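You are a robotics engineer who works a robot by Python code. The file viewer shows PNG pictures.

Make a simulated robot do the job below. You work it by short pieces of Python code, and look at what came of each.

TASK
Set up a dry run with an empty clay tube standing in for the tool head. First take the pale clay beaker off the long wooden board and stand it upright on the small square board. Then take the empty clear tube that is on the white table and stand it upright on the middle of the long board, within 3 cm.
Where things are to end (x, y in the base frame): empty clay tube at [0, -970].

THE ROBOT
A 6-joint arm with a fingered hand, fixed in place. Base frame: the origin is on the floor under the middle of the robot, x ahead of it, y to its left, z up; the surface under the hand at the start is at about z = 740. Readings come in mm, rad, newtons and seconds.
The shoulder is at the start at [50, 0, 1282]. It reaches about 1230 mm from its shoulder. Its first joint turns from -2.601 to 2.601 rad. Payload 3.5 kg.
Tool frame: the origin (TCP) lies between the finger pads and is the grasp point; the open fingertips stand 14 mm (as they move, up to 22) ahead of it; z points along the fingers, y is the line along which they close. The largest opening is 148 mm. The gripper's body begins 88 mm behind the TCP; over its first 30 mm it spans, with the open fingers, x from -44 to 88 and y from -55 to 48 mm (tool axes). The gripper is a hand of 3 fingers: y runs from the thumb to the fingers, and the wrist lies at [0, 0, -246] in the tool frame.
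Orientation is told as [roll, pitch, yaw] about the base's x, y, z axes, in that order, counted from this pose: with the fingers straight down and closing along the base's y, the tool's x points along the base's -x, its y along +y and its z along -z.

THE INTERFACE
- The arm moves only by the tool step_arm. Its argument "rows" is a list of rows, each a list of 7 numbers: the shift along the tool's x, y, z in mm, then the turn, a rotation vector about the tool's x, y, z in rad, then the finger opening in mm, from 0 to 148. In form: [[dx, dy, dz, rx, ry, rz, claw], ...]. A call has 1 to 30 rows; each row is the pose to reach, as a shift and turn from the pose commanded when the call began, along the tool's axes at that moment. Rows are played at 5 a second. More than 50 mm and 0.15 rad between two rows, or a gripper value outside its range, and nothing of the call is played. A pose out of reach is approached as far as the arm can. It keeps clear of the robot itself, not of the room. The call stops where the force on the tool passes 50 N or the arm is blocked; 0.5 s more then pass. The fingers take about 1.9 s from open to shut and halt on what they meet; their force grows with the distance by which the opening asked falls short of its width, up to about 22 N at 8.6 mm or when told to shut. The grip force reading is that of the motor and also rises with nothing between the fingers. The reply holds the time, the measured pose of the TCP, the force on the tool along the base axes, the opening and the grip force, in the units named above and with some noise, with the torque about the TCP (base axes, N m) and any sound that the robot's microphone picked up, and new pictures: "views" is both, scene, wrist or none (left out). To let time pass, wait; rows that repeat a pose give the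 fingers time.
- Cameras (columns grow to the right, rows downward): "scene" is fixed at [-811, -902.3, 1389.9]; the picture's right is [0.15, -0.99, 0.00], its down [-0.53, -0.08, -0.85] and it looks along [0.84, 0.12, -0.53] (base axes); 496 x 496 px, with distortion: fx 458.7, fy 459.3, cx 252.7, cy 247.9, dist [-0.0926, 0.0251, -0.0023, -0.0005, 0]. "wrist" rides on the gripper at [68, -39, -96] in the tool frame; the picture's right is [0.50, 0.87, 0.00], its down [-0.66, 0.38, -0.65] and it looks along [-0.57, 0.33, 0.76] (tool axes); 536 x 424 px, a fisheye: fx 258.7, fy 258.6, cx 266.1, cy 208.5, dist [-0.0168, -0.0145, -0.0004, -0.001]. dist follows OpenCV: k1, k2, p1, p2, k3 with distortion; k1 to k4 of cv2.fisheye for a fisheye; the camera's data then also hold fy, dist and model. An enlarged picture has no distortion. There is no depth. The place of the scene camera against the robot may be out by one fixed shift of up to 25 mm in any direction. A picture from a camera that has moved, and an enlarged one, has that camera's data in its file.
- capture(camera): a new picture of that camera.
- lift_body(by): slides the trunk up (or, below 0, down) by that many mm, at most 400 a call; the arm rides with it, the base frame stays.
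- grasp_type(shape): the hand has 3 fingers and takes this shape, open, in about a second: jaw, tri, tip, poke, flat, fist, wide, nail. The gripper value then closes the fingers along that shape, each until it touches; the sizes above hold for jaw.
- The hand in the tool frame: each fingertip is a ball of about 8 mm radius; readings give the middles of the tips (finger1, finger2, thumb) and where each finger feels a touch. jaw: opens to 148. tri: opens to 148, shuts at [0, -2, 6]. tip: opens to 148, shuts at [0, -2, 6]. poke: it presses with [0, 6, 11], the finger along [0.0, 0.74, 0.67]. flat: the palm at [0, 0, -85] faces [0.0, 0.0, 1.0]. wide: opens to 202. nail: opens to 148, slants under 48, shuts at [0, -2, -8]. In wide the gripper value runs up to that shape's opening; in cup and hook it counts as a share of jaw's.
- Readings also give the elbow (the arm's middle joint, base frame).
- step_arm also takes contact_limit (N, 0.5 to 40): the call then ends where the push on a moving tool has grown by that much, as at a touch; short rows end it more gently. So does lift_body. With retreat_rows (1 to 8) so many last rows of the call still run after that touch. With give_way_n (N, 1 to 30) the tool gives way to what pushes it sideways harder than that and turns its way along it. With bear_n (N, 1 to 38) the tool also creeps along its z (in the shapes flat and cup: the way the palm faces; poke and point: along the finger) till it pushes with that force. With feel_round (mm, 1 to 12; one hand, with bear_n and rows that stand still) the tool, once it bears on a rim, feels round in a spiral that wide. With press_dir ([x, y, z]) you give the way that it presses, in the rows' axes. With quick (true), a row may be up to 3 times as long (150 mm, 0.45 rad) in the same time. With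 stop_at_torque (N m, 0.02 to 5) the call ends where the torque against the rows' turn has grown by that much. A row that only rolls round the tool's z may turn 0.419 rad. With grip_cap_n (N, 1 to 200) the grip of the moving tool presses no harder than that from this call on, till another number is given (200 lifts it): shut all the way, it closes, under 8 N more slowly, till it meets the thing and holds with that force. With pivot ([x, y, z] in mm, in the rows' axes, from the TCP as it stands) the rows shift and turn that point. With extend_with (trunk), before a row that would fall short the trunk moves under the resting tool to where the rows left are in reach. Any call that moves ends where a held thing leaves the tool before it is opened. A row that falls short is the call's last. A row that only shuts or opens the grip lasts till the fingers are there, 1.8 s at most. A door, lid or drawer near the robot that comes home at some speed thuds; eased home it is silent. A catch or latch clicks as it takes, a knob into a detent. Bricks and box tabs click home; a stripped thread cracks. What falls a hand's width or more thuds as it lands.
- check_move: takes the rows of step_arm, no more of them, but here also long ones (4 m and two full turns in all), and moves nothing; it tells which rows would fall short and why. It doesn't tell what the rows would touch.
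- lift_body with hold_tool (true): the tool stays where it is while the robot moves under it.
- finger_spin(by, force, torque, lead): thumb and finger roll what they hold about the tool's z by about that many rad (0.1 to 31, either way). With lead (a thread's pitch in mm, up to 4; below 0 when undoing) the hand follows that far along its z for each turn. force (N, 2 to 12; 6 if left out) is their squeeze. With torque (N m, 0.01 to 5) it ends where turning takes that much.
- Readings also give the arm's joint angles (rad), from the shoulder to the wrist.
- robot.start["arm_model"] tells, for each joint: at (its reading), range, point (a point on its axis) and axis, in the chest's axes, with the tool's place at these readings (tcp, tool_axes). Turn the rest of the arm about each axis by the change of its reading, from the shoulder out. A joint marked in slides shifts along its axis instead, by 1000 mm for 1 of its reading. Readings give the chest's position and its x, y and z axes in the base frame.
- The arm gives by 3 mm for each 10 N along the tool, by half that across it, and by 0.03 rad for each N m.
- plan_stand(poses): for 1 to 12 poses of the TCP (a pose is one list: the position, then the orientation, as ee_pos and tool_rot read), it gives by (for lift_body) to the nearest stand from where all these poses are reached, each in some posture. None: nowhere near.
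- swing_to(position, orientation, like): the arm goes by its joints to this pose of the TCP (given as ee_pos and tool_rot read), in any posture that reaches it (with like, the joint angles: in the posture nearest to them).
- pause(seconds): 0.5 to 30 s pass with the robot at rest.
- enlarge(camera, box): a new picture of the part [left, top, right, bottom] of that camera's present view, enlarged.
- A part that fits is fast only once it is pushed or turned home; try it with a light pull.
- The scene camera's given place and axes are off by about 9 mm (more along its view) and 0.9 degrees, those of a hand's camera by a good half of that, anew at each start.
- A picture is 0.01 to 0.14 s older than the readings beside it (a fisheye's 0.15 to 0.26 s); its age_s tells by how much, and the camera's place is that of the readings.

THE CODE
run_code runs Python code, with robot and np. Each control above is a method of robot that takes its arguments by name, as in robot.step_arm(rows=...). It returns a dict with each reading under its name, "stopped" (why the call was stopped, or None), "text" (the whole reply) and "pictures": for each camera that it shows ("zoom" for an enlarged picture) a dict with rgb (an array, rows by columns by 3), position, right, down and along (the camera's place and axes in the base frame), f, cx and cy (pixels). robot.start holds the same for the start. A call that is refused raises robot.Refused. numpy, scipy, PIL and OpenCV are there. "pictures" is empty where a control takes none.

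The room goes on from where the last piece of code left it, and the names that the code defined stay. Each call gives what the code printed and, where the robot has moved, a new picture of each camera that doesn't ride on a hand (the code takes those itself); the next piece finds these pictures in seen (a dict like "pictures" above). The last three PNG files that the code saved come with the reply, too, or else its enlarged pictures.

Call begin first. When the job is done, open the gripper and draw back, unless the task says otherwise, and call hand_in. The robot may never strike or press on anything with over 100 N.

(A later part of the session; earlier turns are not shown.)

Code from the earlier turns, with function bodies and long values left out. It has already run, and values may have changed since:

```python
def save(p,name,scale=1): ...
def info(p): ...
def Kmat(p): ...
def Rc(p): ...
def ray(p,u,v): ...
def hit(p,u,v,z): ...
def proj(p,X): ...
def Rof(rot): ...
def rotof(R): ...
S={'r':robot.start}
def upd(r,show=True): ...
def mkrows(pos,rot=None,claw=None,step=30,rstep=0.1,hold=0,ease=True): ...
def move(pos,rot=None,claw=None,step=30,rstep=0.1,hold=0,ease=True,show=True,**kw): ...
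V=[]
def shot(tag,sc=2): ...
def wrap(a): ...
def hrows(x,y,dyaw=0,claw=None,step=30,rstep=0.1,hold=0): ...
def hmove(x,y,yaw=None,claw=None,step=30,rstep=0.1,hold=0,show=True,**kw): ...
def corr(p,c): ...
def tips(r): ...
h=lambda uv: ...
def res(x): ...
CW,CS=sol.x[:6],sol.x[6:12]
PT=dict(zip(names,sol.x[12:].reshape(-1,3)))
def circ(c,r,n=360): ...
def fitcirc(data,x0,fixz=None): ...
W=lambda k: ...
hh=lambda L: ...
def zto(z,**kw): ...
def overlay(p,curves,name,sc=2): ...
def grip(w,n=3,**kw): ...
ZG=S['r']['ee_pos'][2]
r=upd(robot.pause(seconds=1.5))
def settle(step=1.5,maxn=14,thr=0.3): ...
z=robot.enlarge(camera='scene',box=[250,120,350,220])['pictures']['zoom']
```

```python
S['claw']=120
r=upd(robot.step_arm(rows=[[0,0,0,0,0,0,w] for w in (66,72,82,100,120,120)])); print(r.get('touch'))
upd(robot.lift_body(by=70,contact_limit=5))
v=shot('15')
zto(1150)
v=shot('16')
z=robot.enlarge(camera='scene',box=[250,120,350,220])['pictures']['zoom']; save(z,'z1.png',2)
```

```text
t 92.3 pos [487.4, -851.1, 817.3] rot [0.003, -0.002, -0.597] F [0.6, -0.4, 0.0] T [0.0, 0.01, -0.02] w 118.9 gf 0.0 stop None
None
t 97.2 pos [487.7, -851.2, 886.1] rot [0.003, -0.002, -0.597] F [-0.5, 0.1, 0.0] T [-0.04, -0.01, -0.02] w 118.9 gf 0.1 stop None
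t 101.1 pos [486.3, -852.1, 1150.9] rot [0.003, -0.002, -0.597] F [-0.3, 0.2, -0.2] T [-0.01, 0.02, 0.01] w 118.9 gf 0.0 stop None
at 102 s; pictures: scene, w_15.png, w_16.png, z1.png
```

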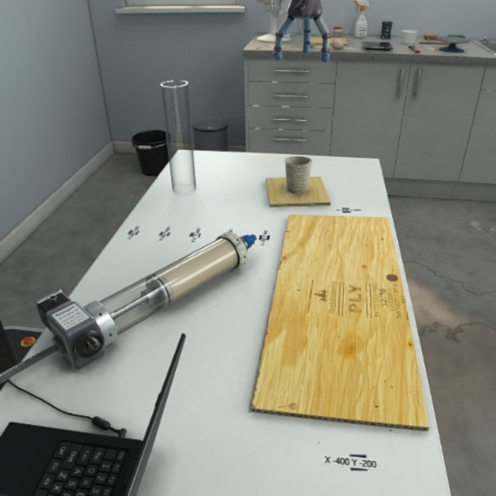

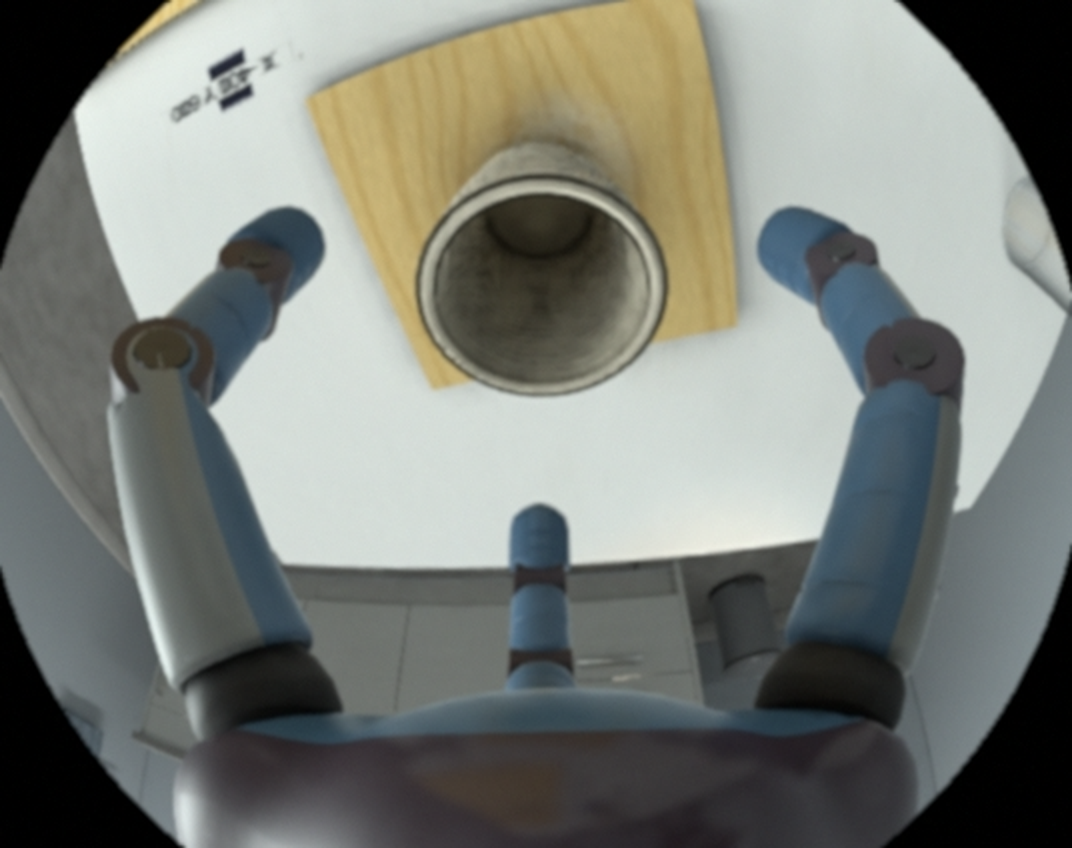

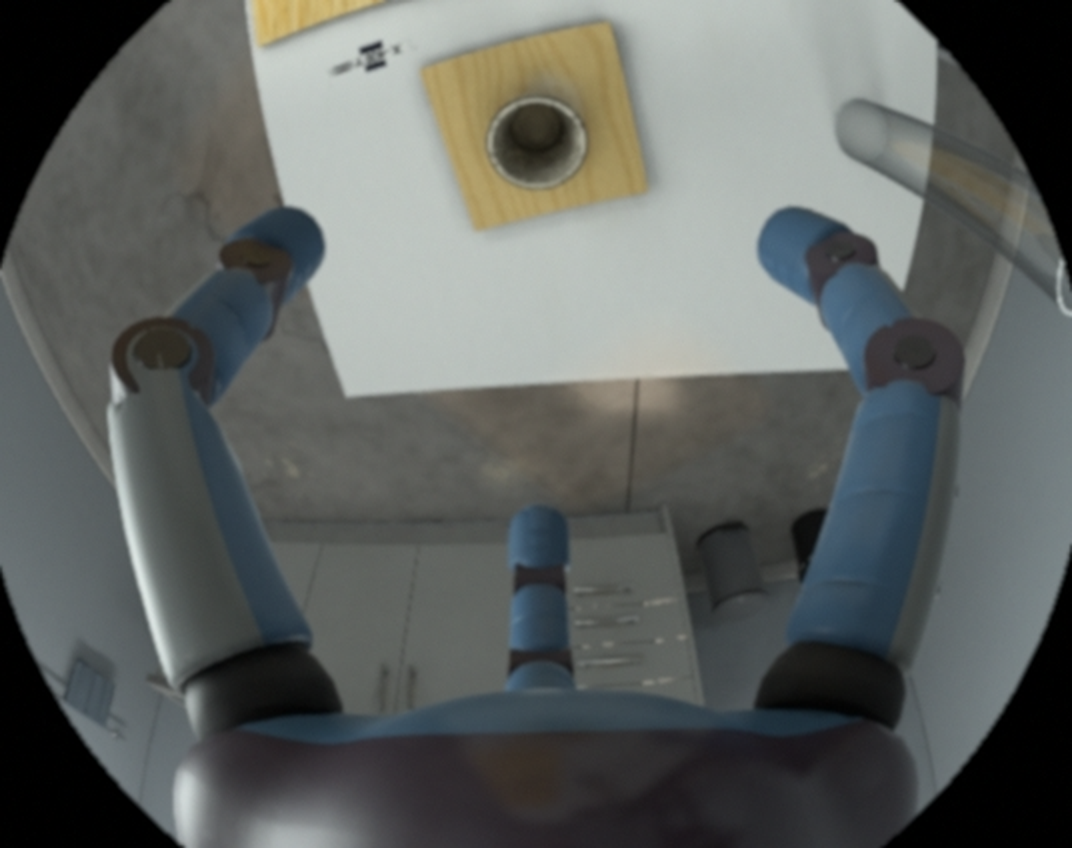

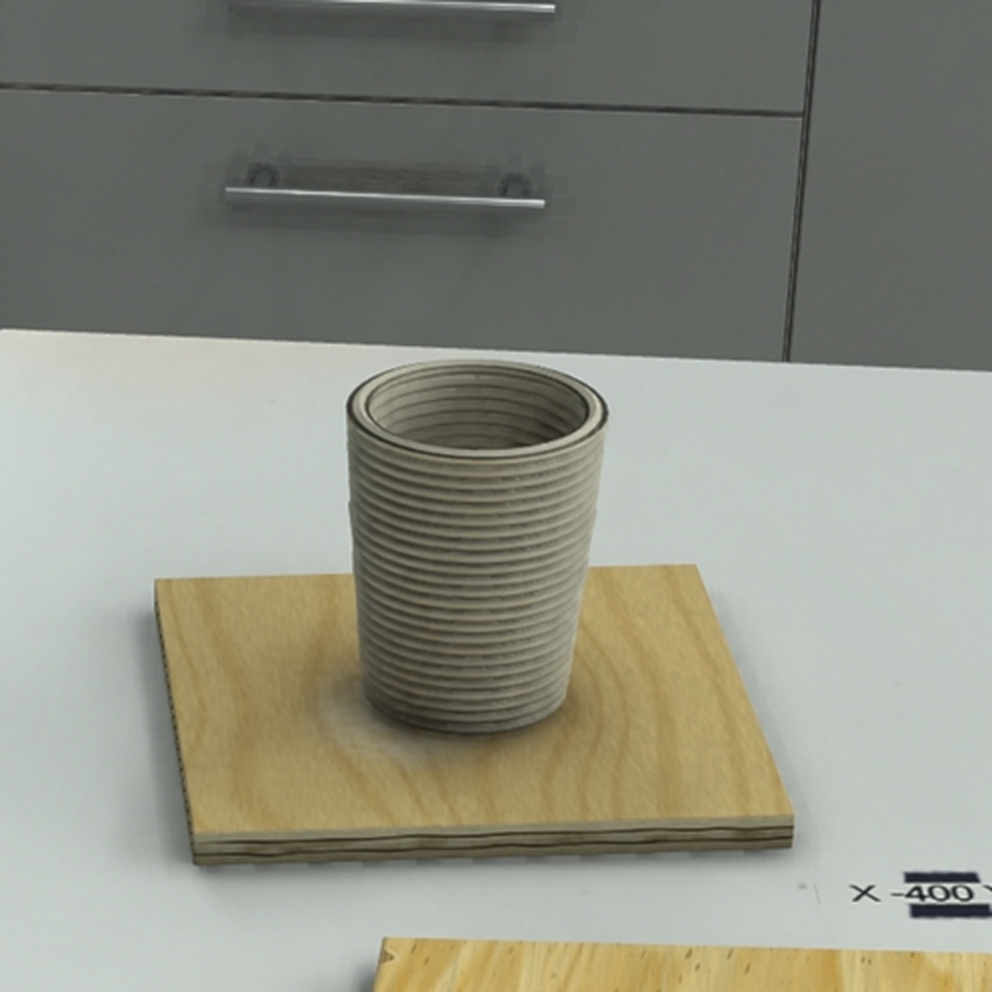

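```python
hmove(469,-493,None,claw=148,hold=2)
v=shot('17'); i17=len(V)-1
overlay(W(i17),[circ([469,-493,1060],39.5,48),circ([469,-493,733],39.5,24)],'w_17.png')
zto(1100,contact_limit=5)
v=shot('18'); i18=len(V)-1
overlay(W(i18),[circ([469,-493,1060],39.5,48),circ([469,-493,733],39.5,24)],'w_18.png')
zt=robot.enlarge(camera='scene',box=[125,20,225,120])['pictures']['zoom']; overlay(corr(zt,CS),[circ([469,-493,1060],39.5,24),tips(S['r'])],'z1.png')
```

```text
t 105.9 pos [472.5, -491.7, 1151.0] rot [0.001, -0.002, -0.597] F [0.1, -0.4, 1.1] T [0.02, -0.02, 0.04] w 147.2 gf 0.1 stop None
t 110.2 pos [470.4, -493.9, 1100.2] rot [0.003, -0.002, -0.597] F [0.1, -0.2, 0.0] T [0.03, 0.03, 0.01] w 147.2 gf 0.0 stop None
at 111 s; pictures: scene, w_17.png, w_18.png, z1.png
```

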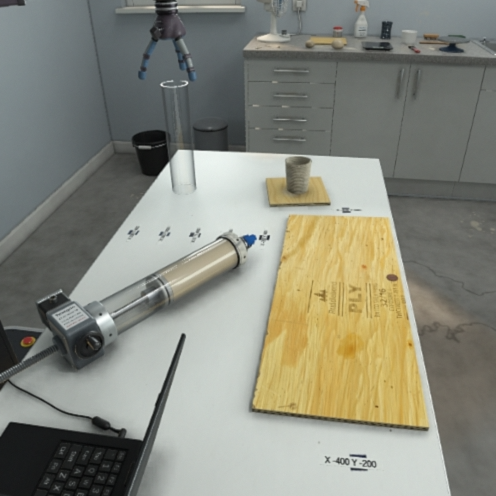

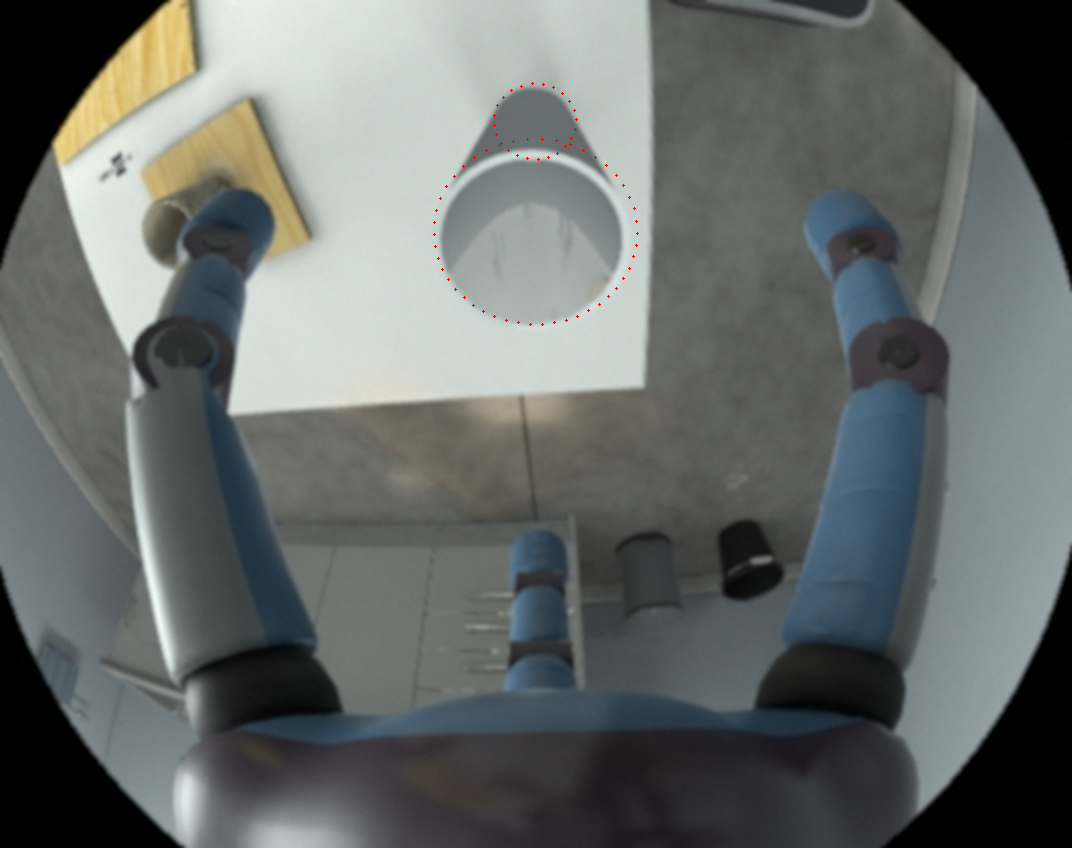

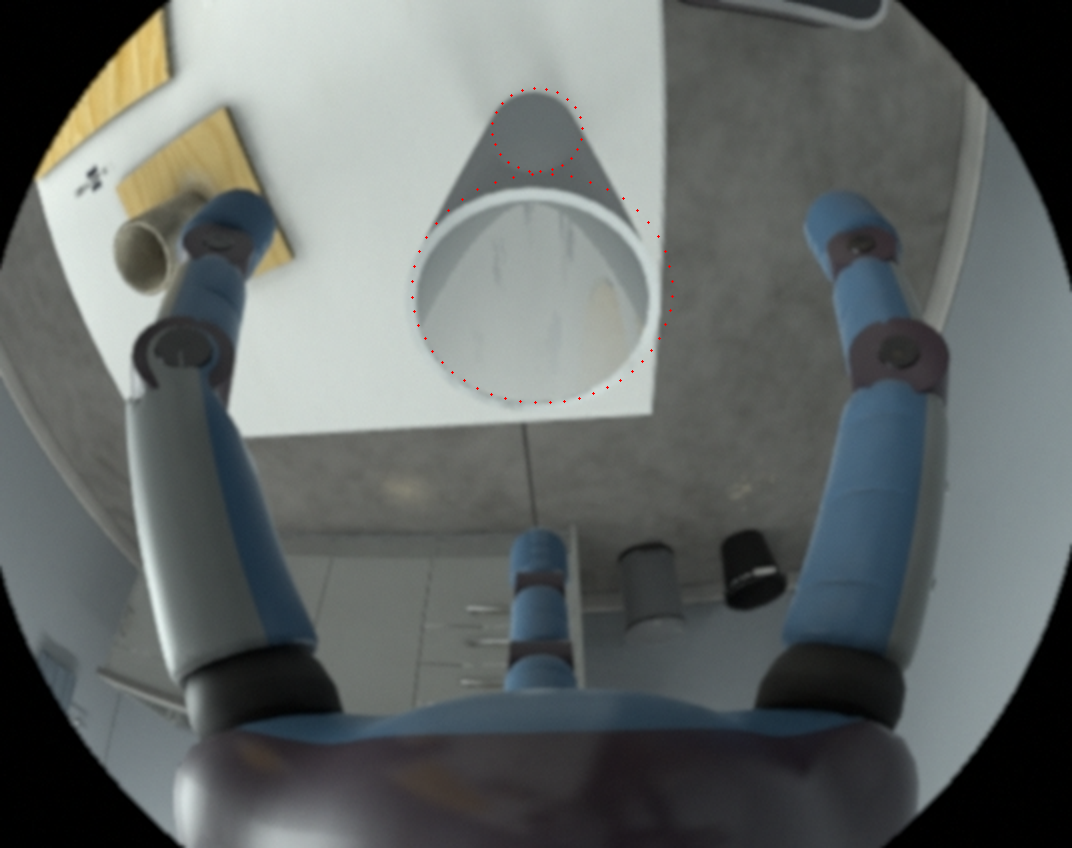

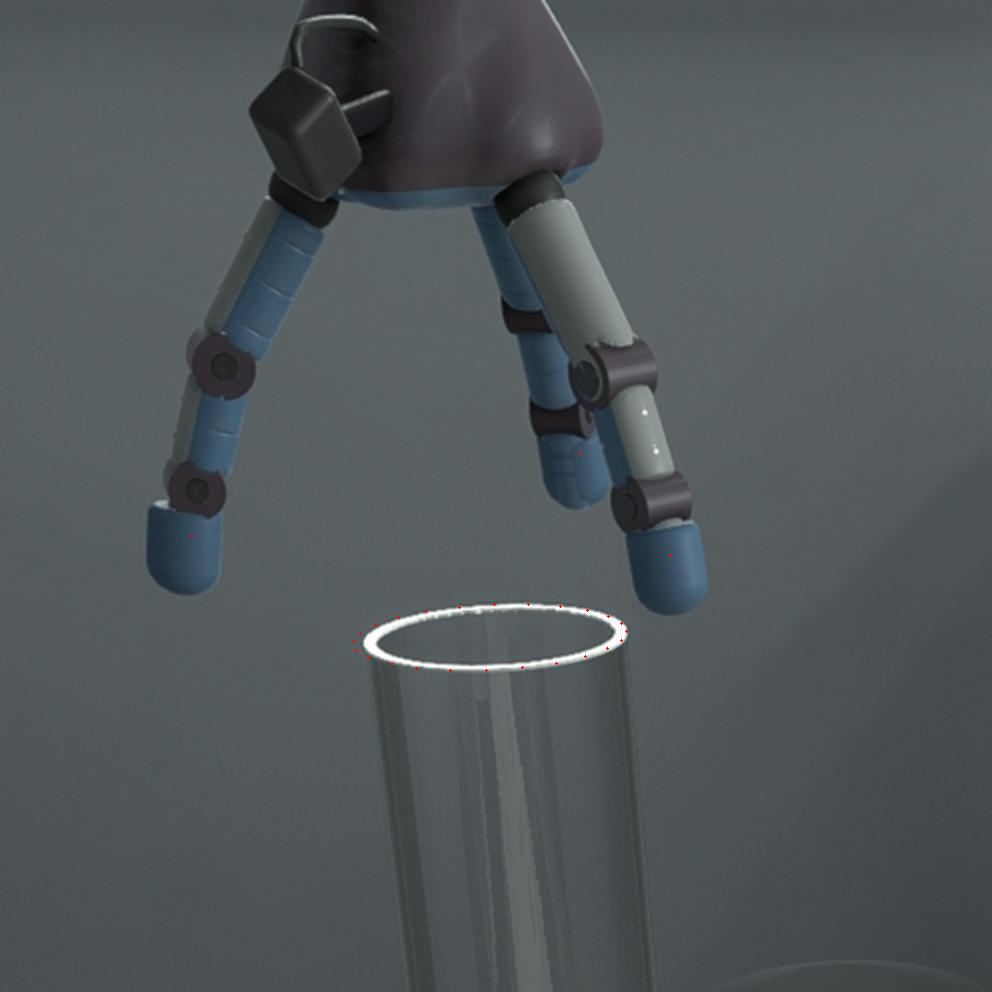

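```python
c,f=fitcirc([(W(i18),hh([(418,298),(650,298),(533,200),(535,398)])),(W(i17),hh([(441,238),(623,238),(532,160),(532,318)])),(corr(zt,CS),hh([(378,643),(613,632),(495,609),(497,666)]))],[469,-493,1060,35]); print(c,f)
hmove(c[0],c[1],None,hold=2)
zto(1030,contact_limit=4)
r=grip(105,3)
v=shot('19'); i19=len(V)-1
zt2=robot.enlarge(camera='scene',box=[125,35,225,135])['pictures']['zoom']; save(zt2,'z1.png',2)
```

```text
[ 471.7 -494.8 1059.3   34.8] [ 1.7 -0.2 -0.3  0.4  0.5  1.  -1.  -0.7  0.  -1.5 -0.1  0.1]
t 111.5 pos [472.1, -493.3, 1100.0] rot [0.003, -0.002, -0.597] F [0.7, 0.1, -0.1] T [0.03, -0.01, 0.0] w 147.2 gf 0.0 stop None
t 116.3 pos [471.4, -492.8, 1030.5] rot [0.003, -0.002, -0.597] F [0.7, 0.5, 0.4] T [0.02, 0.02, -0.01] w 147.2 gf 0.2 stop None
t 118.1 pos [471.4, -492.8, 1030.5] rot [0.003, -0.002, -0.597] F [0.4, 0.3, -0.1] T [-0.01, 0.0, 0.04] w 104.5 gf 0.0 stop None
at 119 s; pictures: scene, w_19.png, z1.png
```

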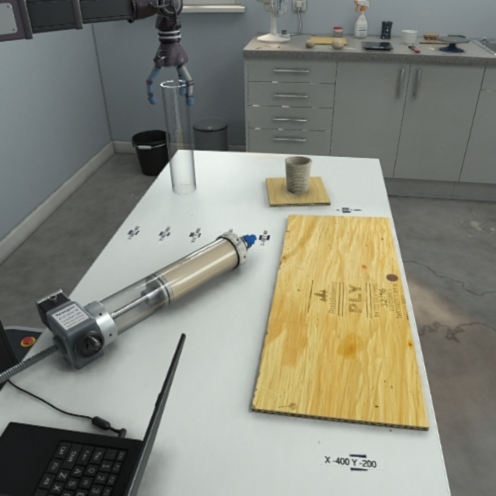

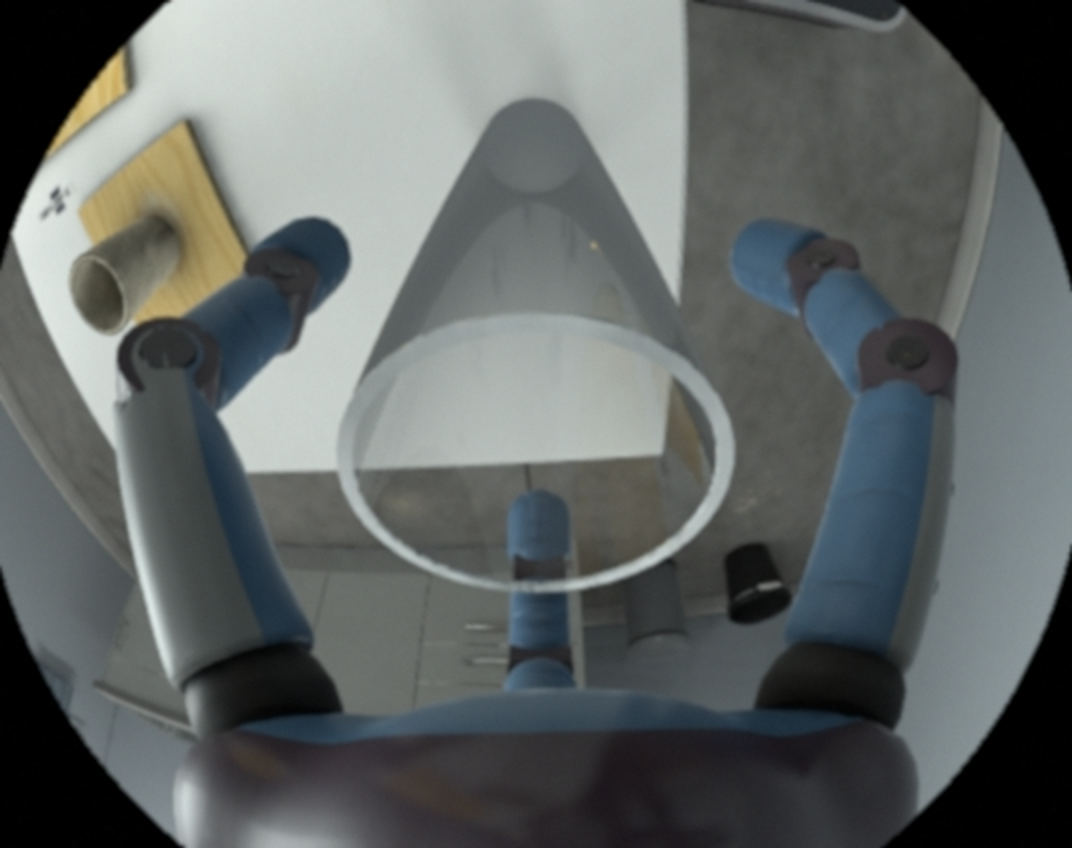

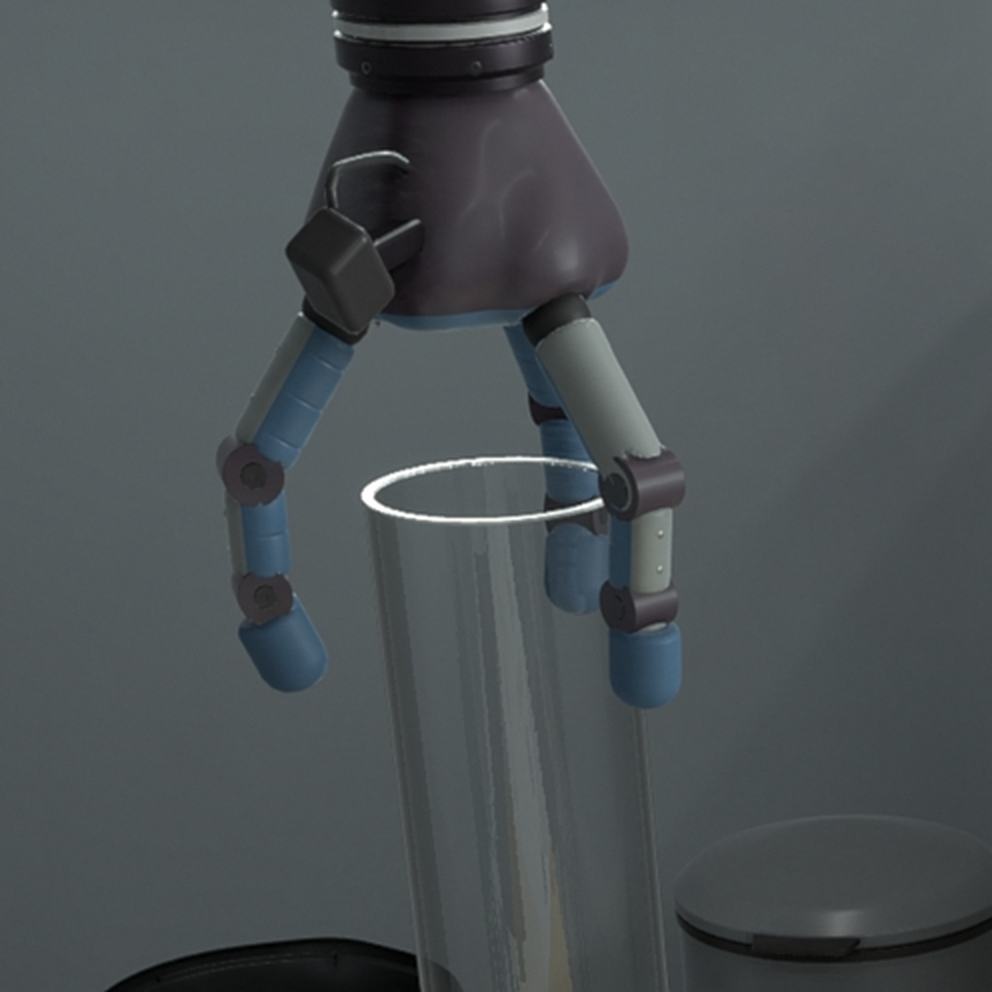

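```python
cb,f=fitcirc([(W(11),hh([(354,425),(738,425),(545,280),(545,563)]))],[36,-973,839,39.5],839.5); print('beaker in grip',cb,cb[:2]-np.array(V[11]['r']['ee_pos'][:2]))
ct,f=fitcirc([(W(i19),hh([(337,455),(736,455),(536,313),(536,593)]))],[471,-494,1059,38],1059.3); print('tube',ct,ct[:2]-np.array(S['r']['ee_pos'][:2]),f)
ct2,f=fitcirc([(W(i19),hh([(337,455),(736,455),(536,313),(536,593)])),(W(i18),hh([(533,187),(661,300)])),(W(i17),hh([(532,149)]))],[471,-494,1059,38]); print('tube',ct2,f)
```

```text
beaker in grip [  36.9 -970.6  839.5   40.4] [0.5 2.7]
tube [ 477.1 -494.4 1059.3   41.4] [ 5.7 -1.6] [-0.1 -0.1  0.1  0.1  0. ]
tube [ 467.4 -494.1 1067.8   36.1] [-0.2  0.5  0.6  0.2  0.2 -0.7 -0.6]
at 119 s; pictures: none, as the robot has not moved
```

```python
hmove(470.8,-495.8,None,hold=2)
r=upd(robot.pause(seconds=1.0)); print(r['mean force'])
r=grip(88,2)
r=grip(0,5,grip_cap_n=6); print(r.get('touch'),r.get('mean force'))
r=grip(0,4,grip_cap_n=14); print(r['text'])
v=shot('20'); i20=len(V)-1
zt3=robot.enlarge(camera='scene',box=[95,35,265,205])['pictures']['zoom']; save(zt3,'z1.png',2)
```

```text
t 119.5 pos [471.6, -495.5, 1031.5] rot [0.003, -0.002, -0.597] F [0.5, 0.0, 0.4] T [0.01, 0.01, 0.02] w 104.5 gf 0.0 stop None
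t 120.5 pos [471.5, -495.5, 1031.5] rot [0.003, -0.002, -0.597] F [-0.2, 0.6, 0.1] T [0.03, -0.02, 0.06] w 104.5 gf 0.0 stop None
[0.07, -0.05, 0.15]
t 122.0 pos [471.5, -495.5, 1031.5] rot [0.003, -0.002, -0.597] F [-0.3, 0.4, -0.8] T [-0.03, -0.02, 0.03] w 87.0 gf 0.0 stop None
t 123.9 pos [471.6, -495.6, 1031.4] rot [0.001, -0.002, -0.597] F [0.6, 0.3, -0.7] T [0.01, 0.01, -0.02] w 69.1 gf 5.8 stop None
[[33.2, 17.4, 6.1], [-30.9, 18.9, 6.5], [0.6, -36.7, 6.2]] [-0.25, 0.01, -0.09]
t 124.8 pos [471.7, -495.6, 1031.4] rot [0.003, -0.002, -0.597] F [0.8, 0.6, 0.0] T [-0.05, 0.01, 0.02] w 68.4 gf 14.0 stop None
time_s: 124.8
ee_pos: [471.7, -495.6, 1031.4]
tool_rot: [0.003, -0.002, -0.597]
ft_force: [0.8, 0.6, 0.0]
mean force: [-0.24, 0.35, -0.08]
ft_torque: [-0.05, 0.01, 0.02]
grip_width: 68.4
gripper_force: 14.0
shape: jaw
fingertips: [[37.5, 20.9, 5.7], [-36.1, 20.6, 6.1], [0.7, -41.3, 4.8]]
touch: [[32.9, 17.7, 6.1], [-31.0, 19.4, 6.0], [0.5, -35.9, 6.4]]
joint angles: [0.867, 0.0, 0.098, 0.113, 0.003, -1.569, -1.84]
elbow: [406.0, -420.6, 1274.3]
joints allow a turn about the tool's z of: [4.712, -1.047]
trunk travel left (down, up): [-791.0, 179.0]
chest position: [0.4, -0.2, 1275.7]
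chest axes: [[1.0, 0.0, -0.0001], [0.0, 1.0, 0.0002], [0.0001, -0.0002, 1.0]]
at 125 s; pictures: scene, w_20.png, z1.png
```

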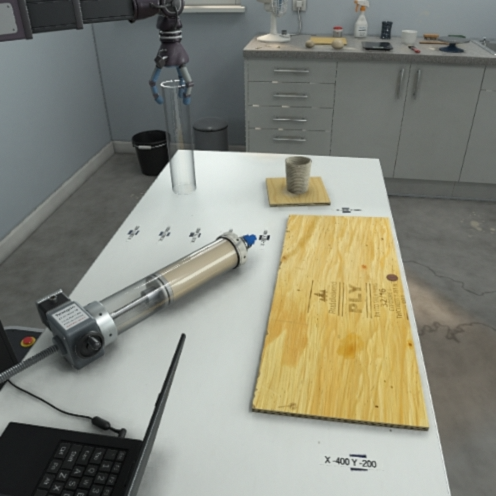

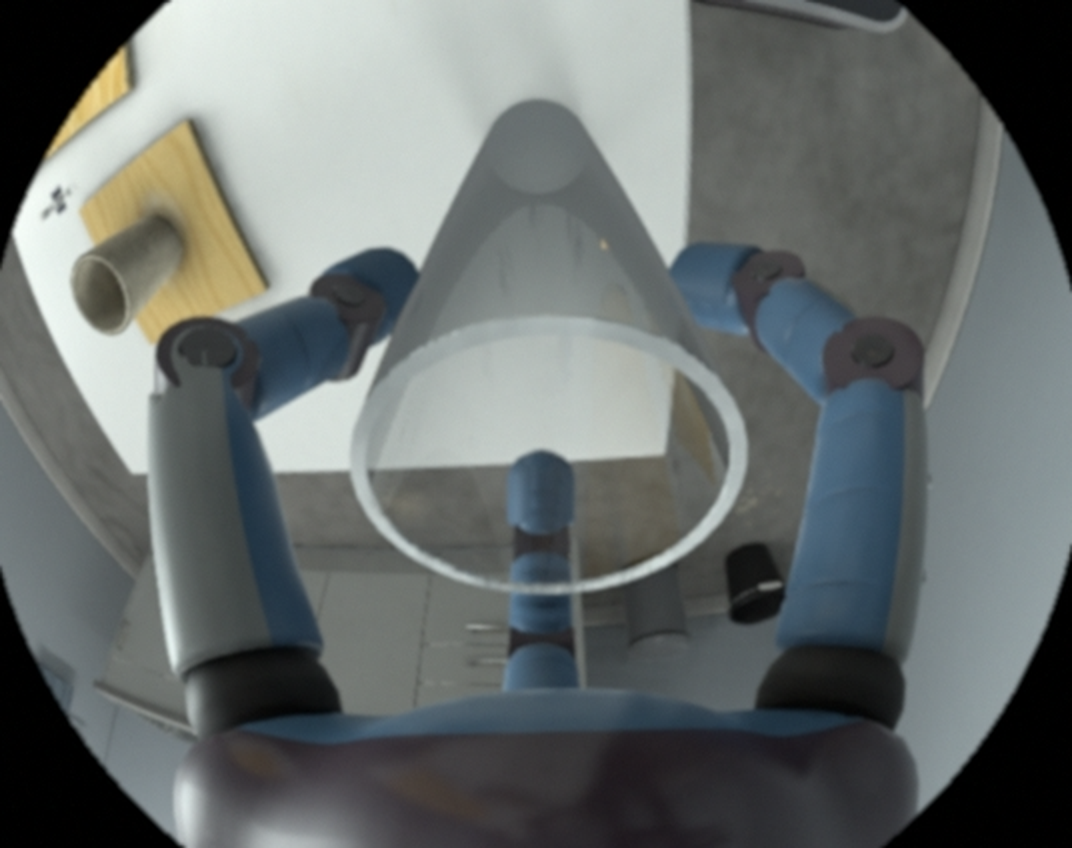

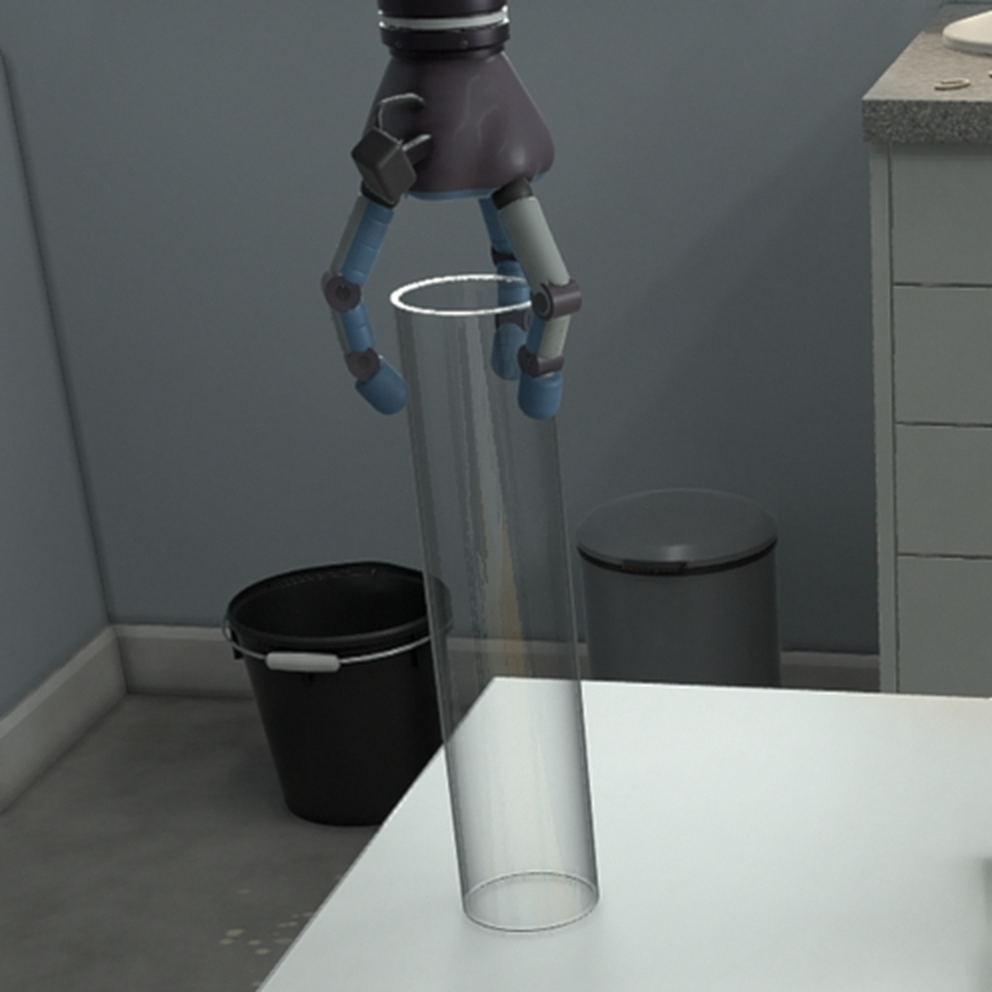

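```python
ZT=S['r']['ee_pos'][2]
upd(robot.lift_body(by=12,contact_limit=15))
r=upd(robot.pause(seconds=2)); print(r['mean force'],r.get('touch'))
v=shot('21')
z=robot.enlarge(camera='scene',box=[95,35,265,205])['pictures']['zoom']; save(z,'z1.png',2)
```

```text
t 126.6 pos [471.7, -495.7, 1042.9] rot [0.003, -0.002, -0.597] F [0.2, 1.2, -3.0] T [-0.03, -0.01, 0.01] w 68.4 gf 13.9 stop None
t 128.6 pos [471.7, -495.7, 1042.9] rot [0.003, -0.002, -0.597] F [0.4, 0.2, -2.5] T [0.04, -0.03, 0.01] w 68.4 gf 13.8 stop None
[-0.23, -0.14, -2.78] [[32.8, 17.8, 5.6], [-31.5, 18.4, 5.4], [-0.5, -35.6, 5.8]]
at 129 s; pictures: scene, w_21.png, z1.png
```

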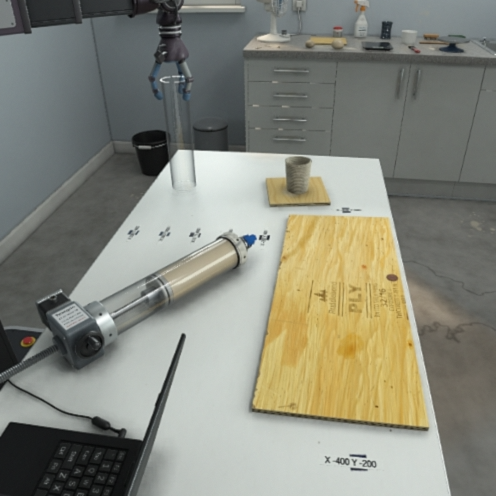

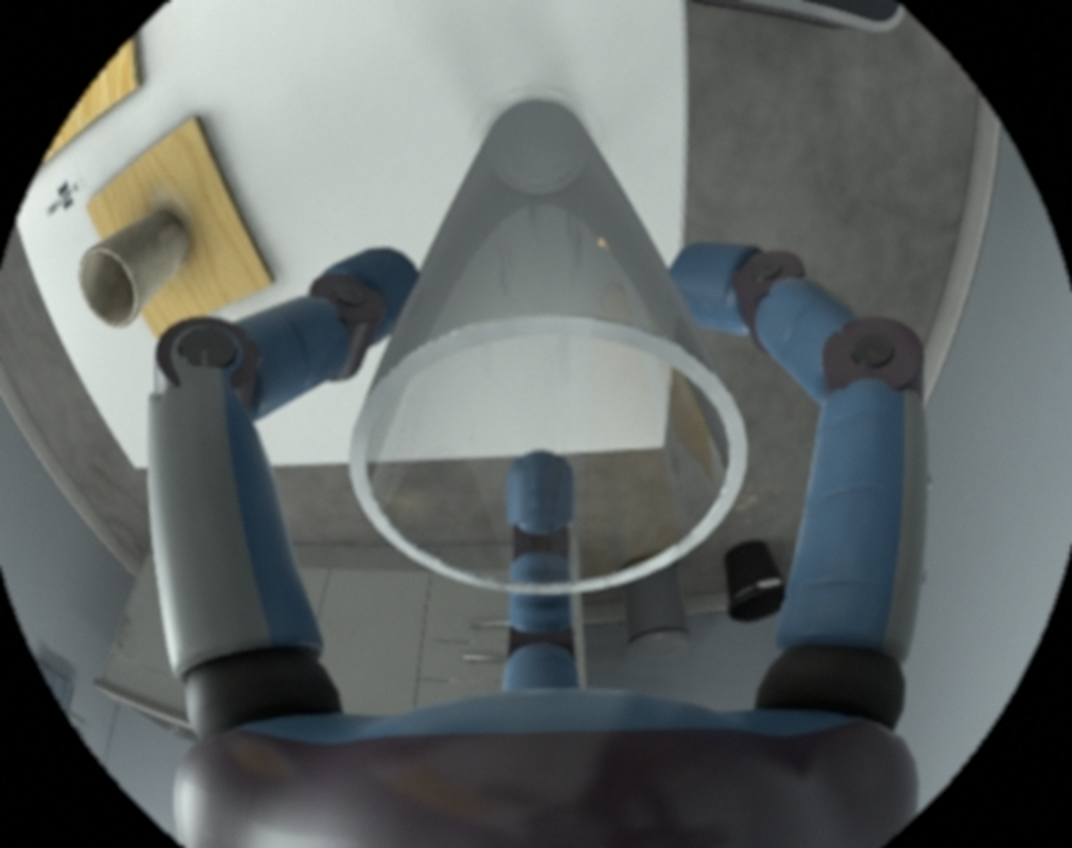

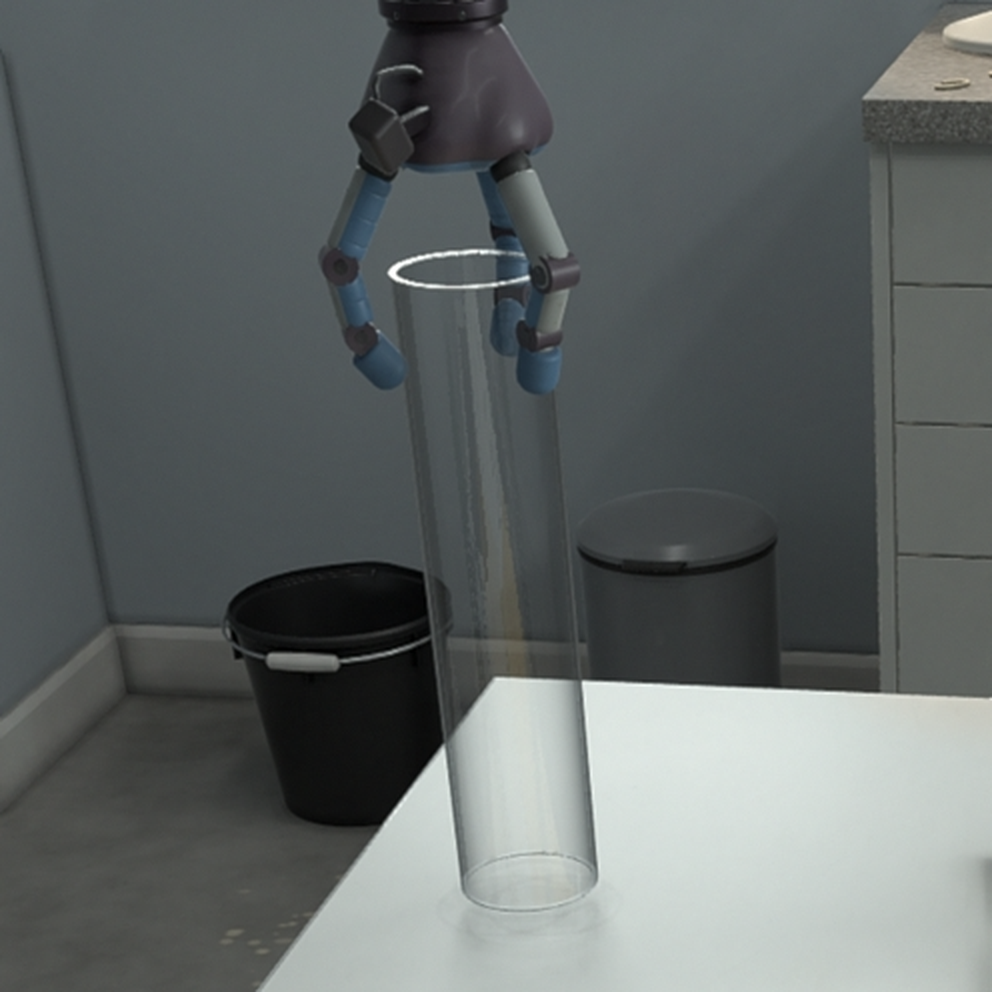

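```python
zto(1165,contact_limit=15)
hmove(320,-700,None,step=16,hold=1)
print(S['r'].get('touch'))
hmove(280,-900,None,step=16,hold=1)
v=shot('22')
hmove(1,-971,None,step=16,hold=2)
v=shot('23'); print(S['r']['mean force'],S['r'].get('touch'))
save(robot.capture(camera='scene')['pictures']['scene'],'s23.png',2)
```

```text
t 137.2 pos [472.5, -496.9, 1164.9] rot [0.003, -0.002, -0.597] F [0.8, -0.2, -2.5] T [0.0, 0.02, 0.0] w 68.3 gf 14.3 stop None
t 142.7 pos [318.5, -698.1, 1164.5] rot [0.003, -0.002, -0.597] F [0.2, -0.5, -2.7] T [0.02, -0.04, 0.0] w 68.3 gf 13.8 stop None
[[32.8, 18.1, 6.1], [-32.1, 17.9, 6.0], [0.4, -36.6, 6.7]]
t 147.2 pos [280.5, -900.7, 1165.5] rot [0.003, -0.002, -0.597] F [-0.4, -0.2, -3.1] T [0.01, 0.02, 0.0] w 68.1 gf 14.0 stop None
Traceback (most recent call last):
  File "code21", line 6, in <module>
    hmove(1,-971,None,step=16,hold=2)
    ~~~~~^^^^^^^^^^^^^^^^^^^^^^^^^^^^
  File "code5", line 12, in hmove
    rows=hrows(x,y,dy,claw,step,rstep,hold); assert len(rows)<=30,len(rows)
                                                    ^^^^^^^^^^^^^
AssertionError: 31
at 148 s; pictures: scene, w_22.png
```

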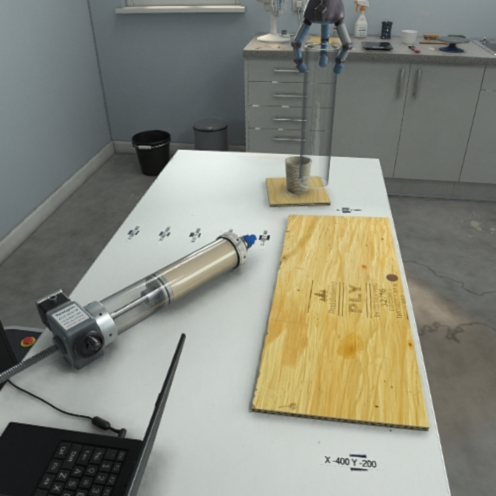

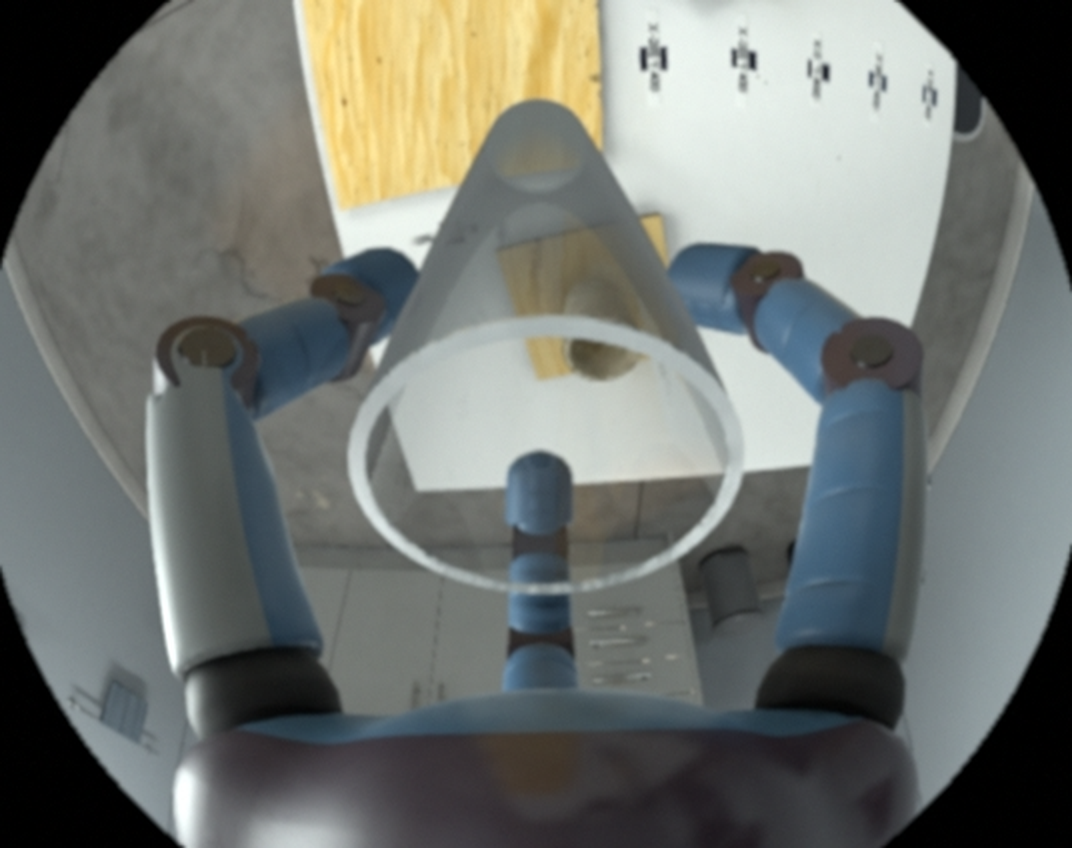

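```python
hmove(1,-971,None,step=18,hold=2)
zto(ZT+10+18,contact_limit=5)
v=shot('23'); i23=len(V)-1; print(S['r']['mean force'],S['r'].get('touch'))
overlay(W(i23),[circ([0,-970,745],38,24)],'w_23.png')
z=robot.enlarge(camera='scene',box=[240,100,460,320])['pictures']['zoom']; overlay(corr(z,CS),[circ([0,-970,745],38,24)],'z1.png')
```

```text
t 153.3 pos [0.0, -970.6, 1165.3] rot [0.003, -0.002, -0.597] F [0.0, 0.1, -2.2] T [0.0, 0.02, 0.03] w 68.1 gf 14.2 stop None
t 160.4 pos [0.6, -969.7, 1058.8] rot [0.003, -0.002, -0.597] F [0.0, -0.2, -2.8] T [0.0, -0.01, 0.0] w 68.1 gf 14.2 stop None
[-0.26, 0.25, -2.61] [[32.9, 17.5, 6.2], [-31.8, 19.0, 5.4], [-0.2, -36.3, 6.1]]
at 161 s; pictures: scene, w_23.png, z1.png
```

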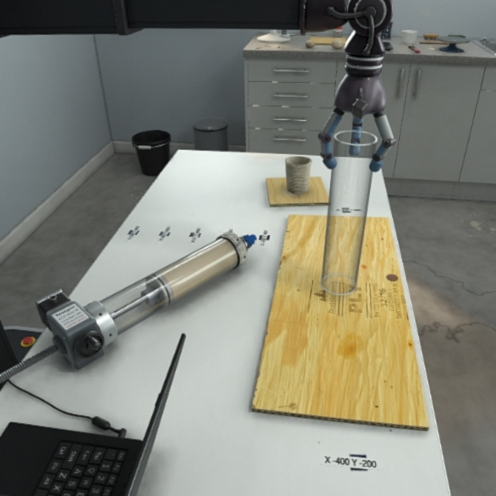

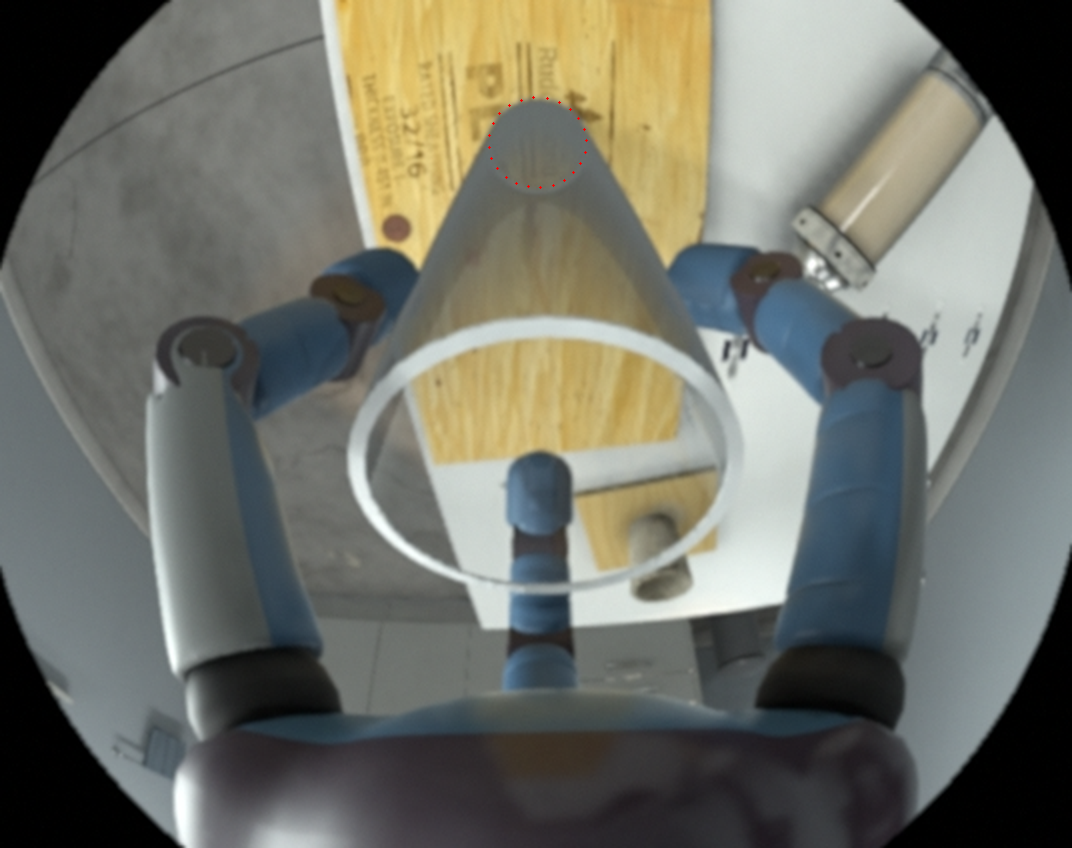

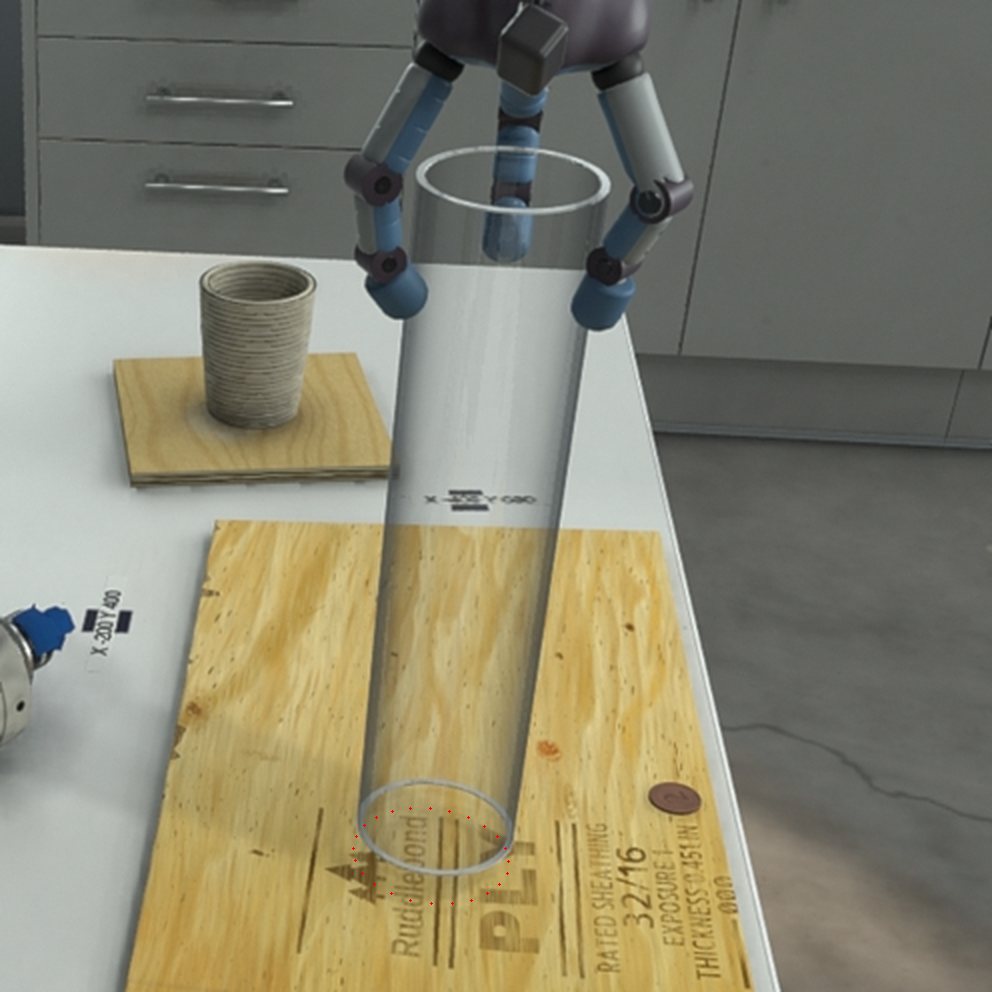

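```python
zto(ZT+18,contact_limit=4)
print(settle(step=1.3,maxn=14,thr=-0.8))
v=shot('24'); i24=len(V)-1
z=robot.enlarge(camera='scene',box=[240,100,460,320])['pictures']['zoom']; overlay(corr(z,CS),[circ([0,-970,745],38,24)],'z1.png')
```

```text
t 162.1 pos [-0.2, -970.7, 1048.8] rot [0.003, -0.002, -0.597] F [0.0, -0.3, -2.4] T [-0.02, 0.0, 0.02] w 68.1 gf 14.3 stop None
0 [-0.1, -970.7, 1048.8] [-0.16, -0.14, -2.93] 68.1
1 [-0.2, -969.8, 1047.9] [0.0, -0.15, -2.75] 68.1
2 [-0.1, -970.7, 1045.5] [-0.07, -0.08, -2.6] 68.1
3 [-0.3, -970.7, 1044.3] [0.27, -0.21, -2.78] 68.1
4 [0.7, -970.7, 1044.7] [0.02, 0.24, -2.57] 68.1
5 [-0.0, -971.4, 1043.1] [-0.36, -0.17, -2.57] 68.1
6 [-0.1, -971.8, 1043.0] [0.0, -0.4, -2.68] 68.1
the force on the tool changed by as much as was asked; the commanded pose is now the measured one
7 [-0.2, -971.4, 1042.9] [0.01, 0.07, -2.6] 67.6
the force on the tool changed by as much as was asked; the commanded pose is now the measured one
8 [-0.2, -971.6, 1043.0] [0.07, 0.0, -2.71] 67.9
the force on the tool changed by as much as was asked; the commanded pose is now the measured one
9 [-0.3, -971.9, 1042.9] [0.01, -0.25, -2.87] 67.9
10 [-0.2, -972.7, 1042.1] [-0.04, -0.2, -2.61] 67.9
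the force on the tool changed by as much as was asked; the commanded pose is now the measured one
11 [-0.2, -972.3, 1042.1] [-0.07, 0.22, -2.76] 67.9
the force on the tool changed by as much as was asked; the commanded pose is now the measured one
12 [-0.3, -972.7, 1042.1] [0.42, -0.21, -2.8] 67.9
the force on the tool changed by as much as was asked; the commanded pose is now the measured one
13 [-0.3, -972.7, 1042.1] [0.14, 0.29, -2.64] 67.9
the force on the tool changed by as much as was asked; the commanded pose is now the measured one
False
at 189 s; pictures: scene, w_24.png, z1.png
```

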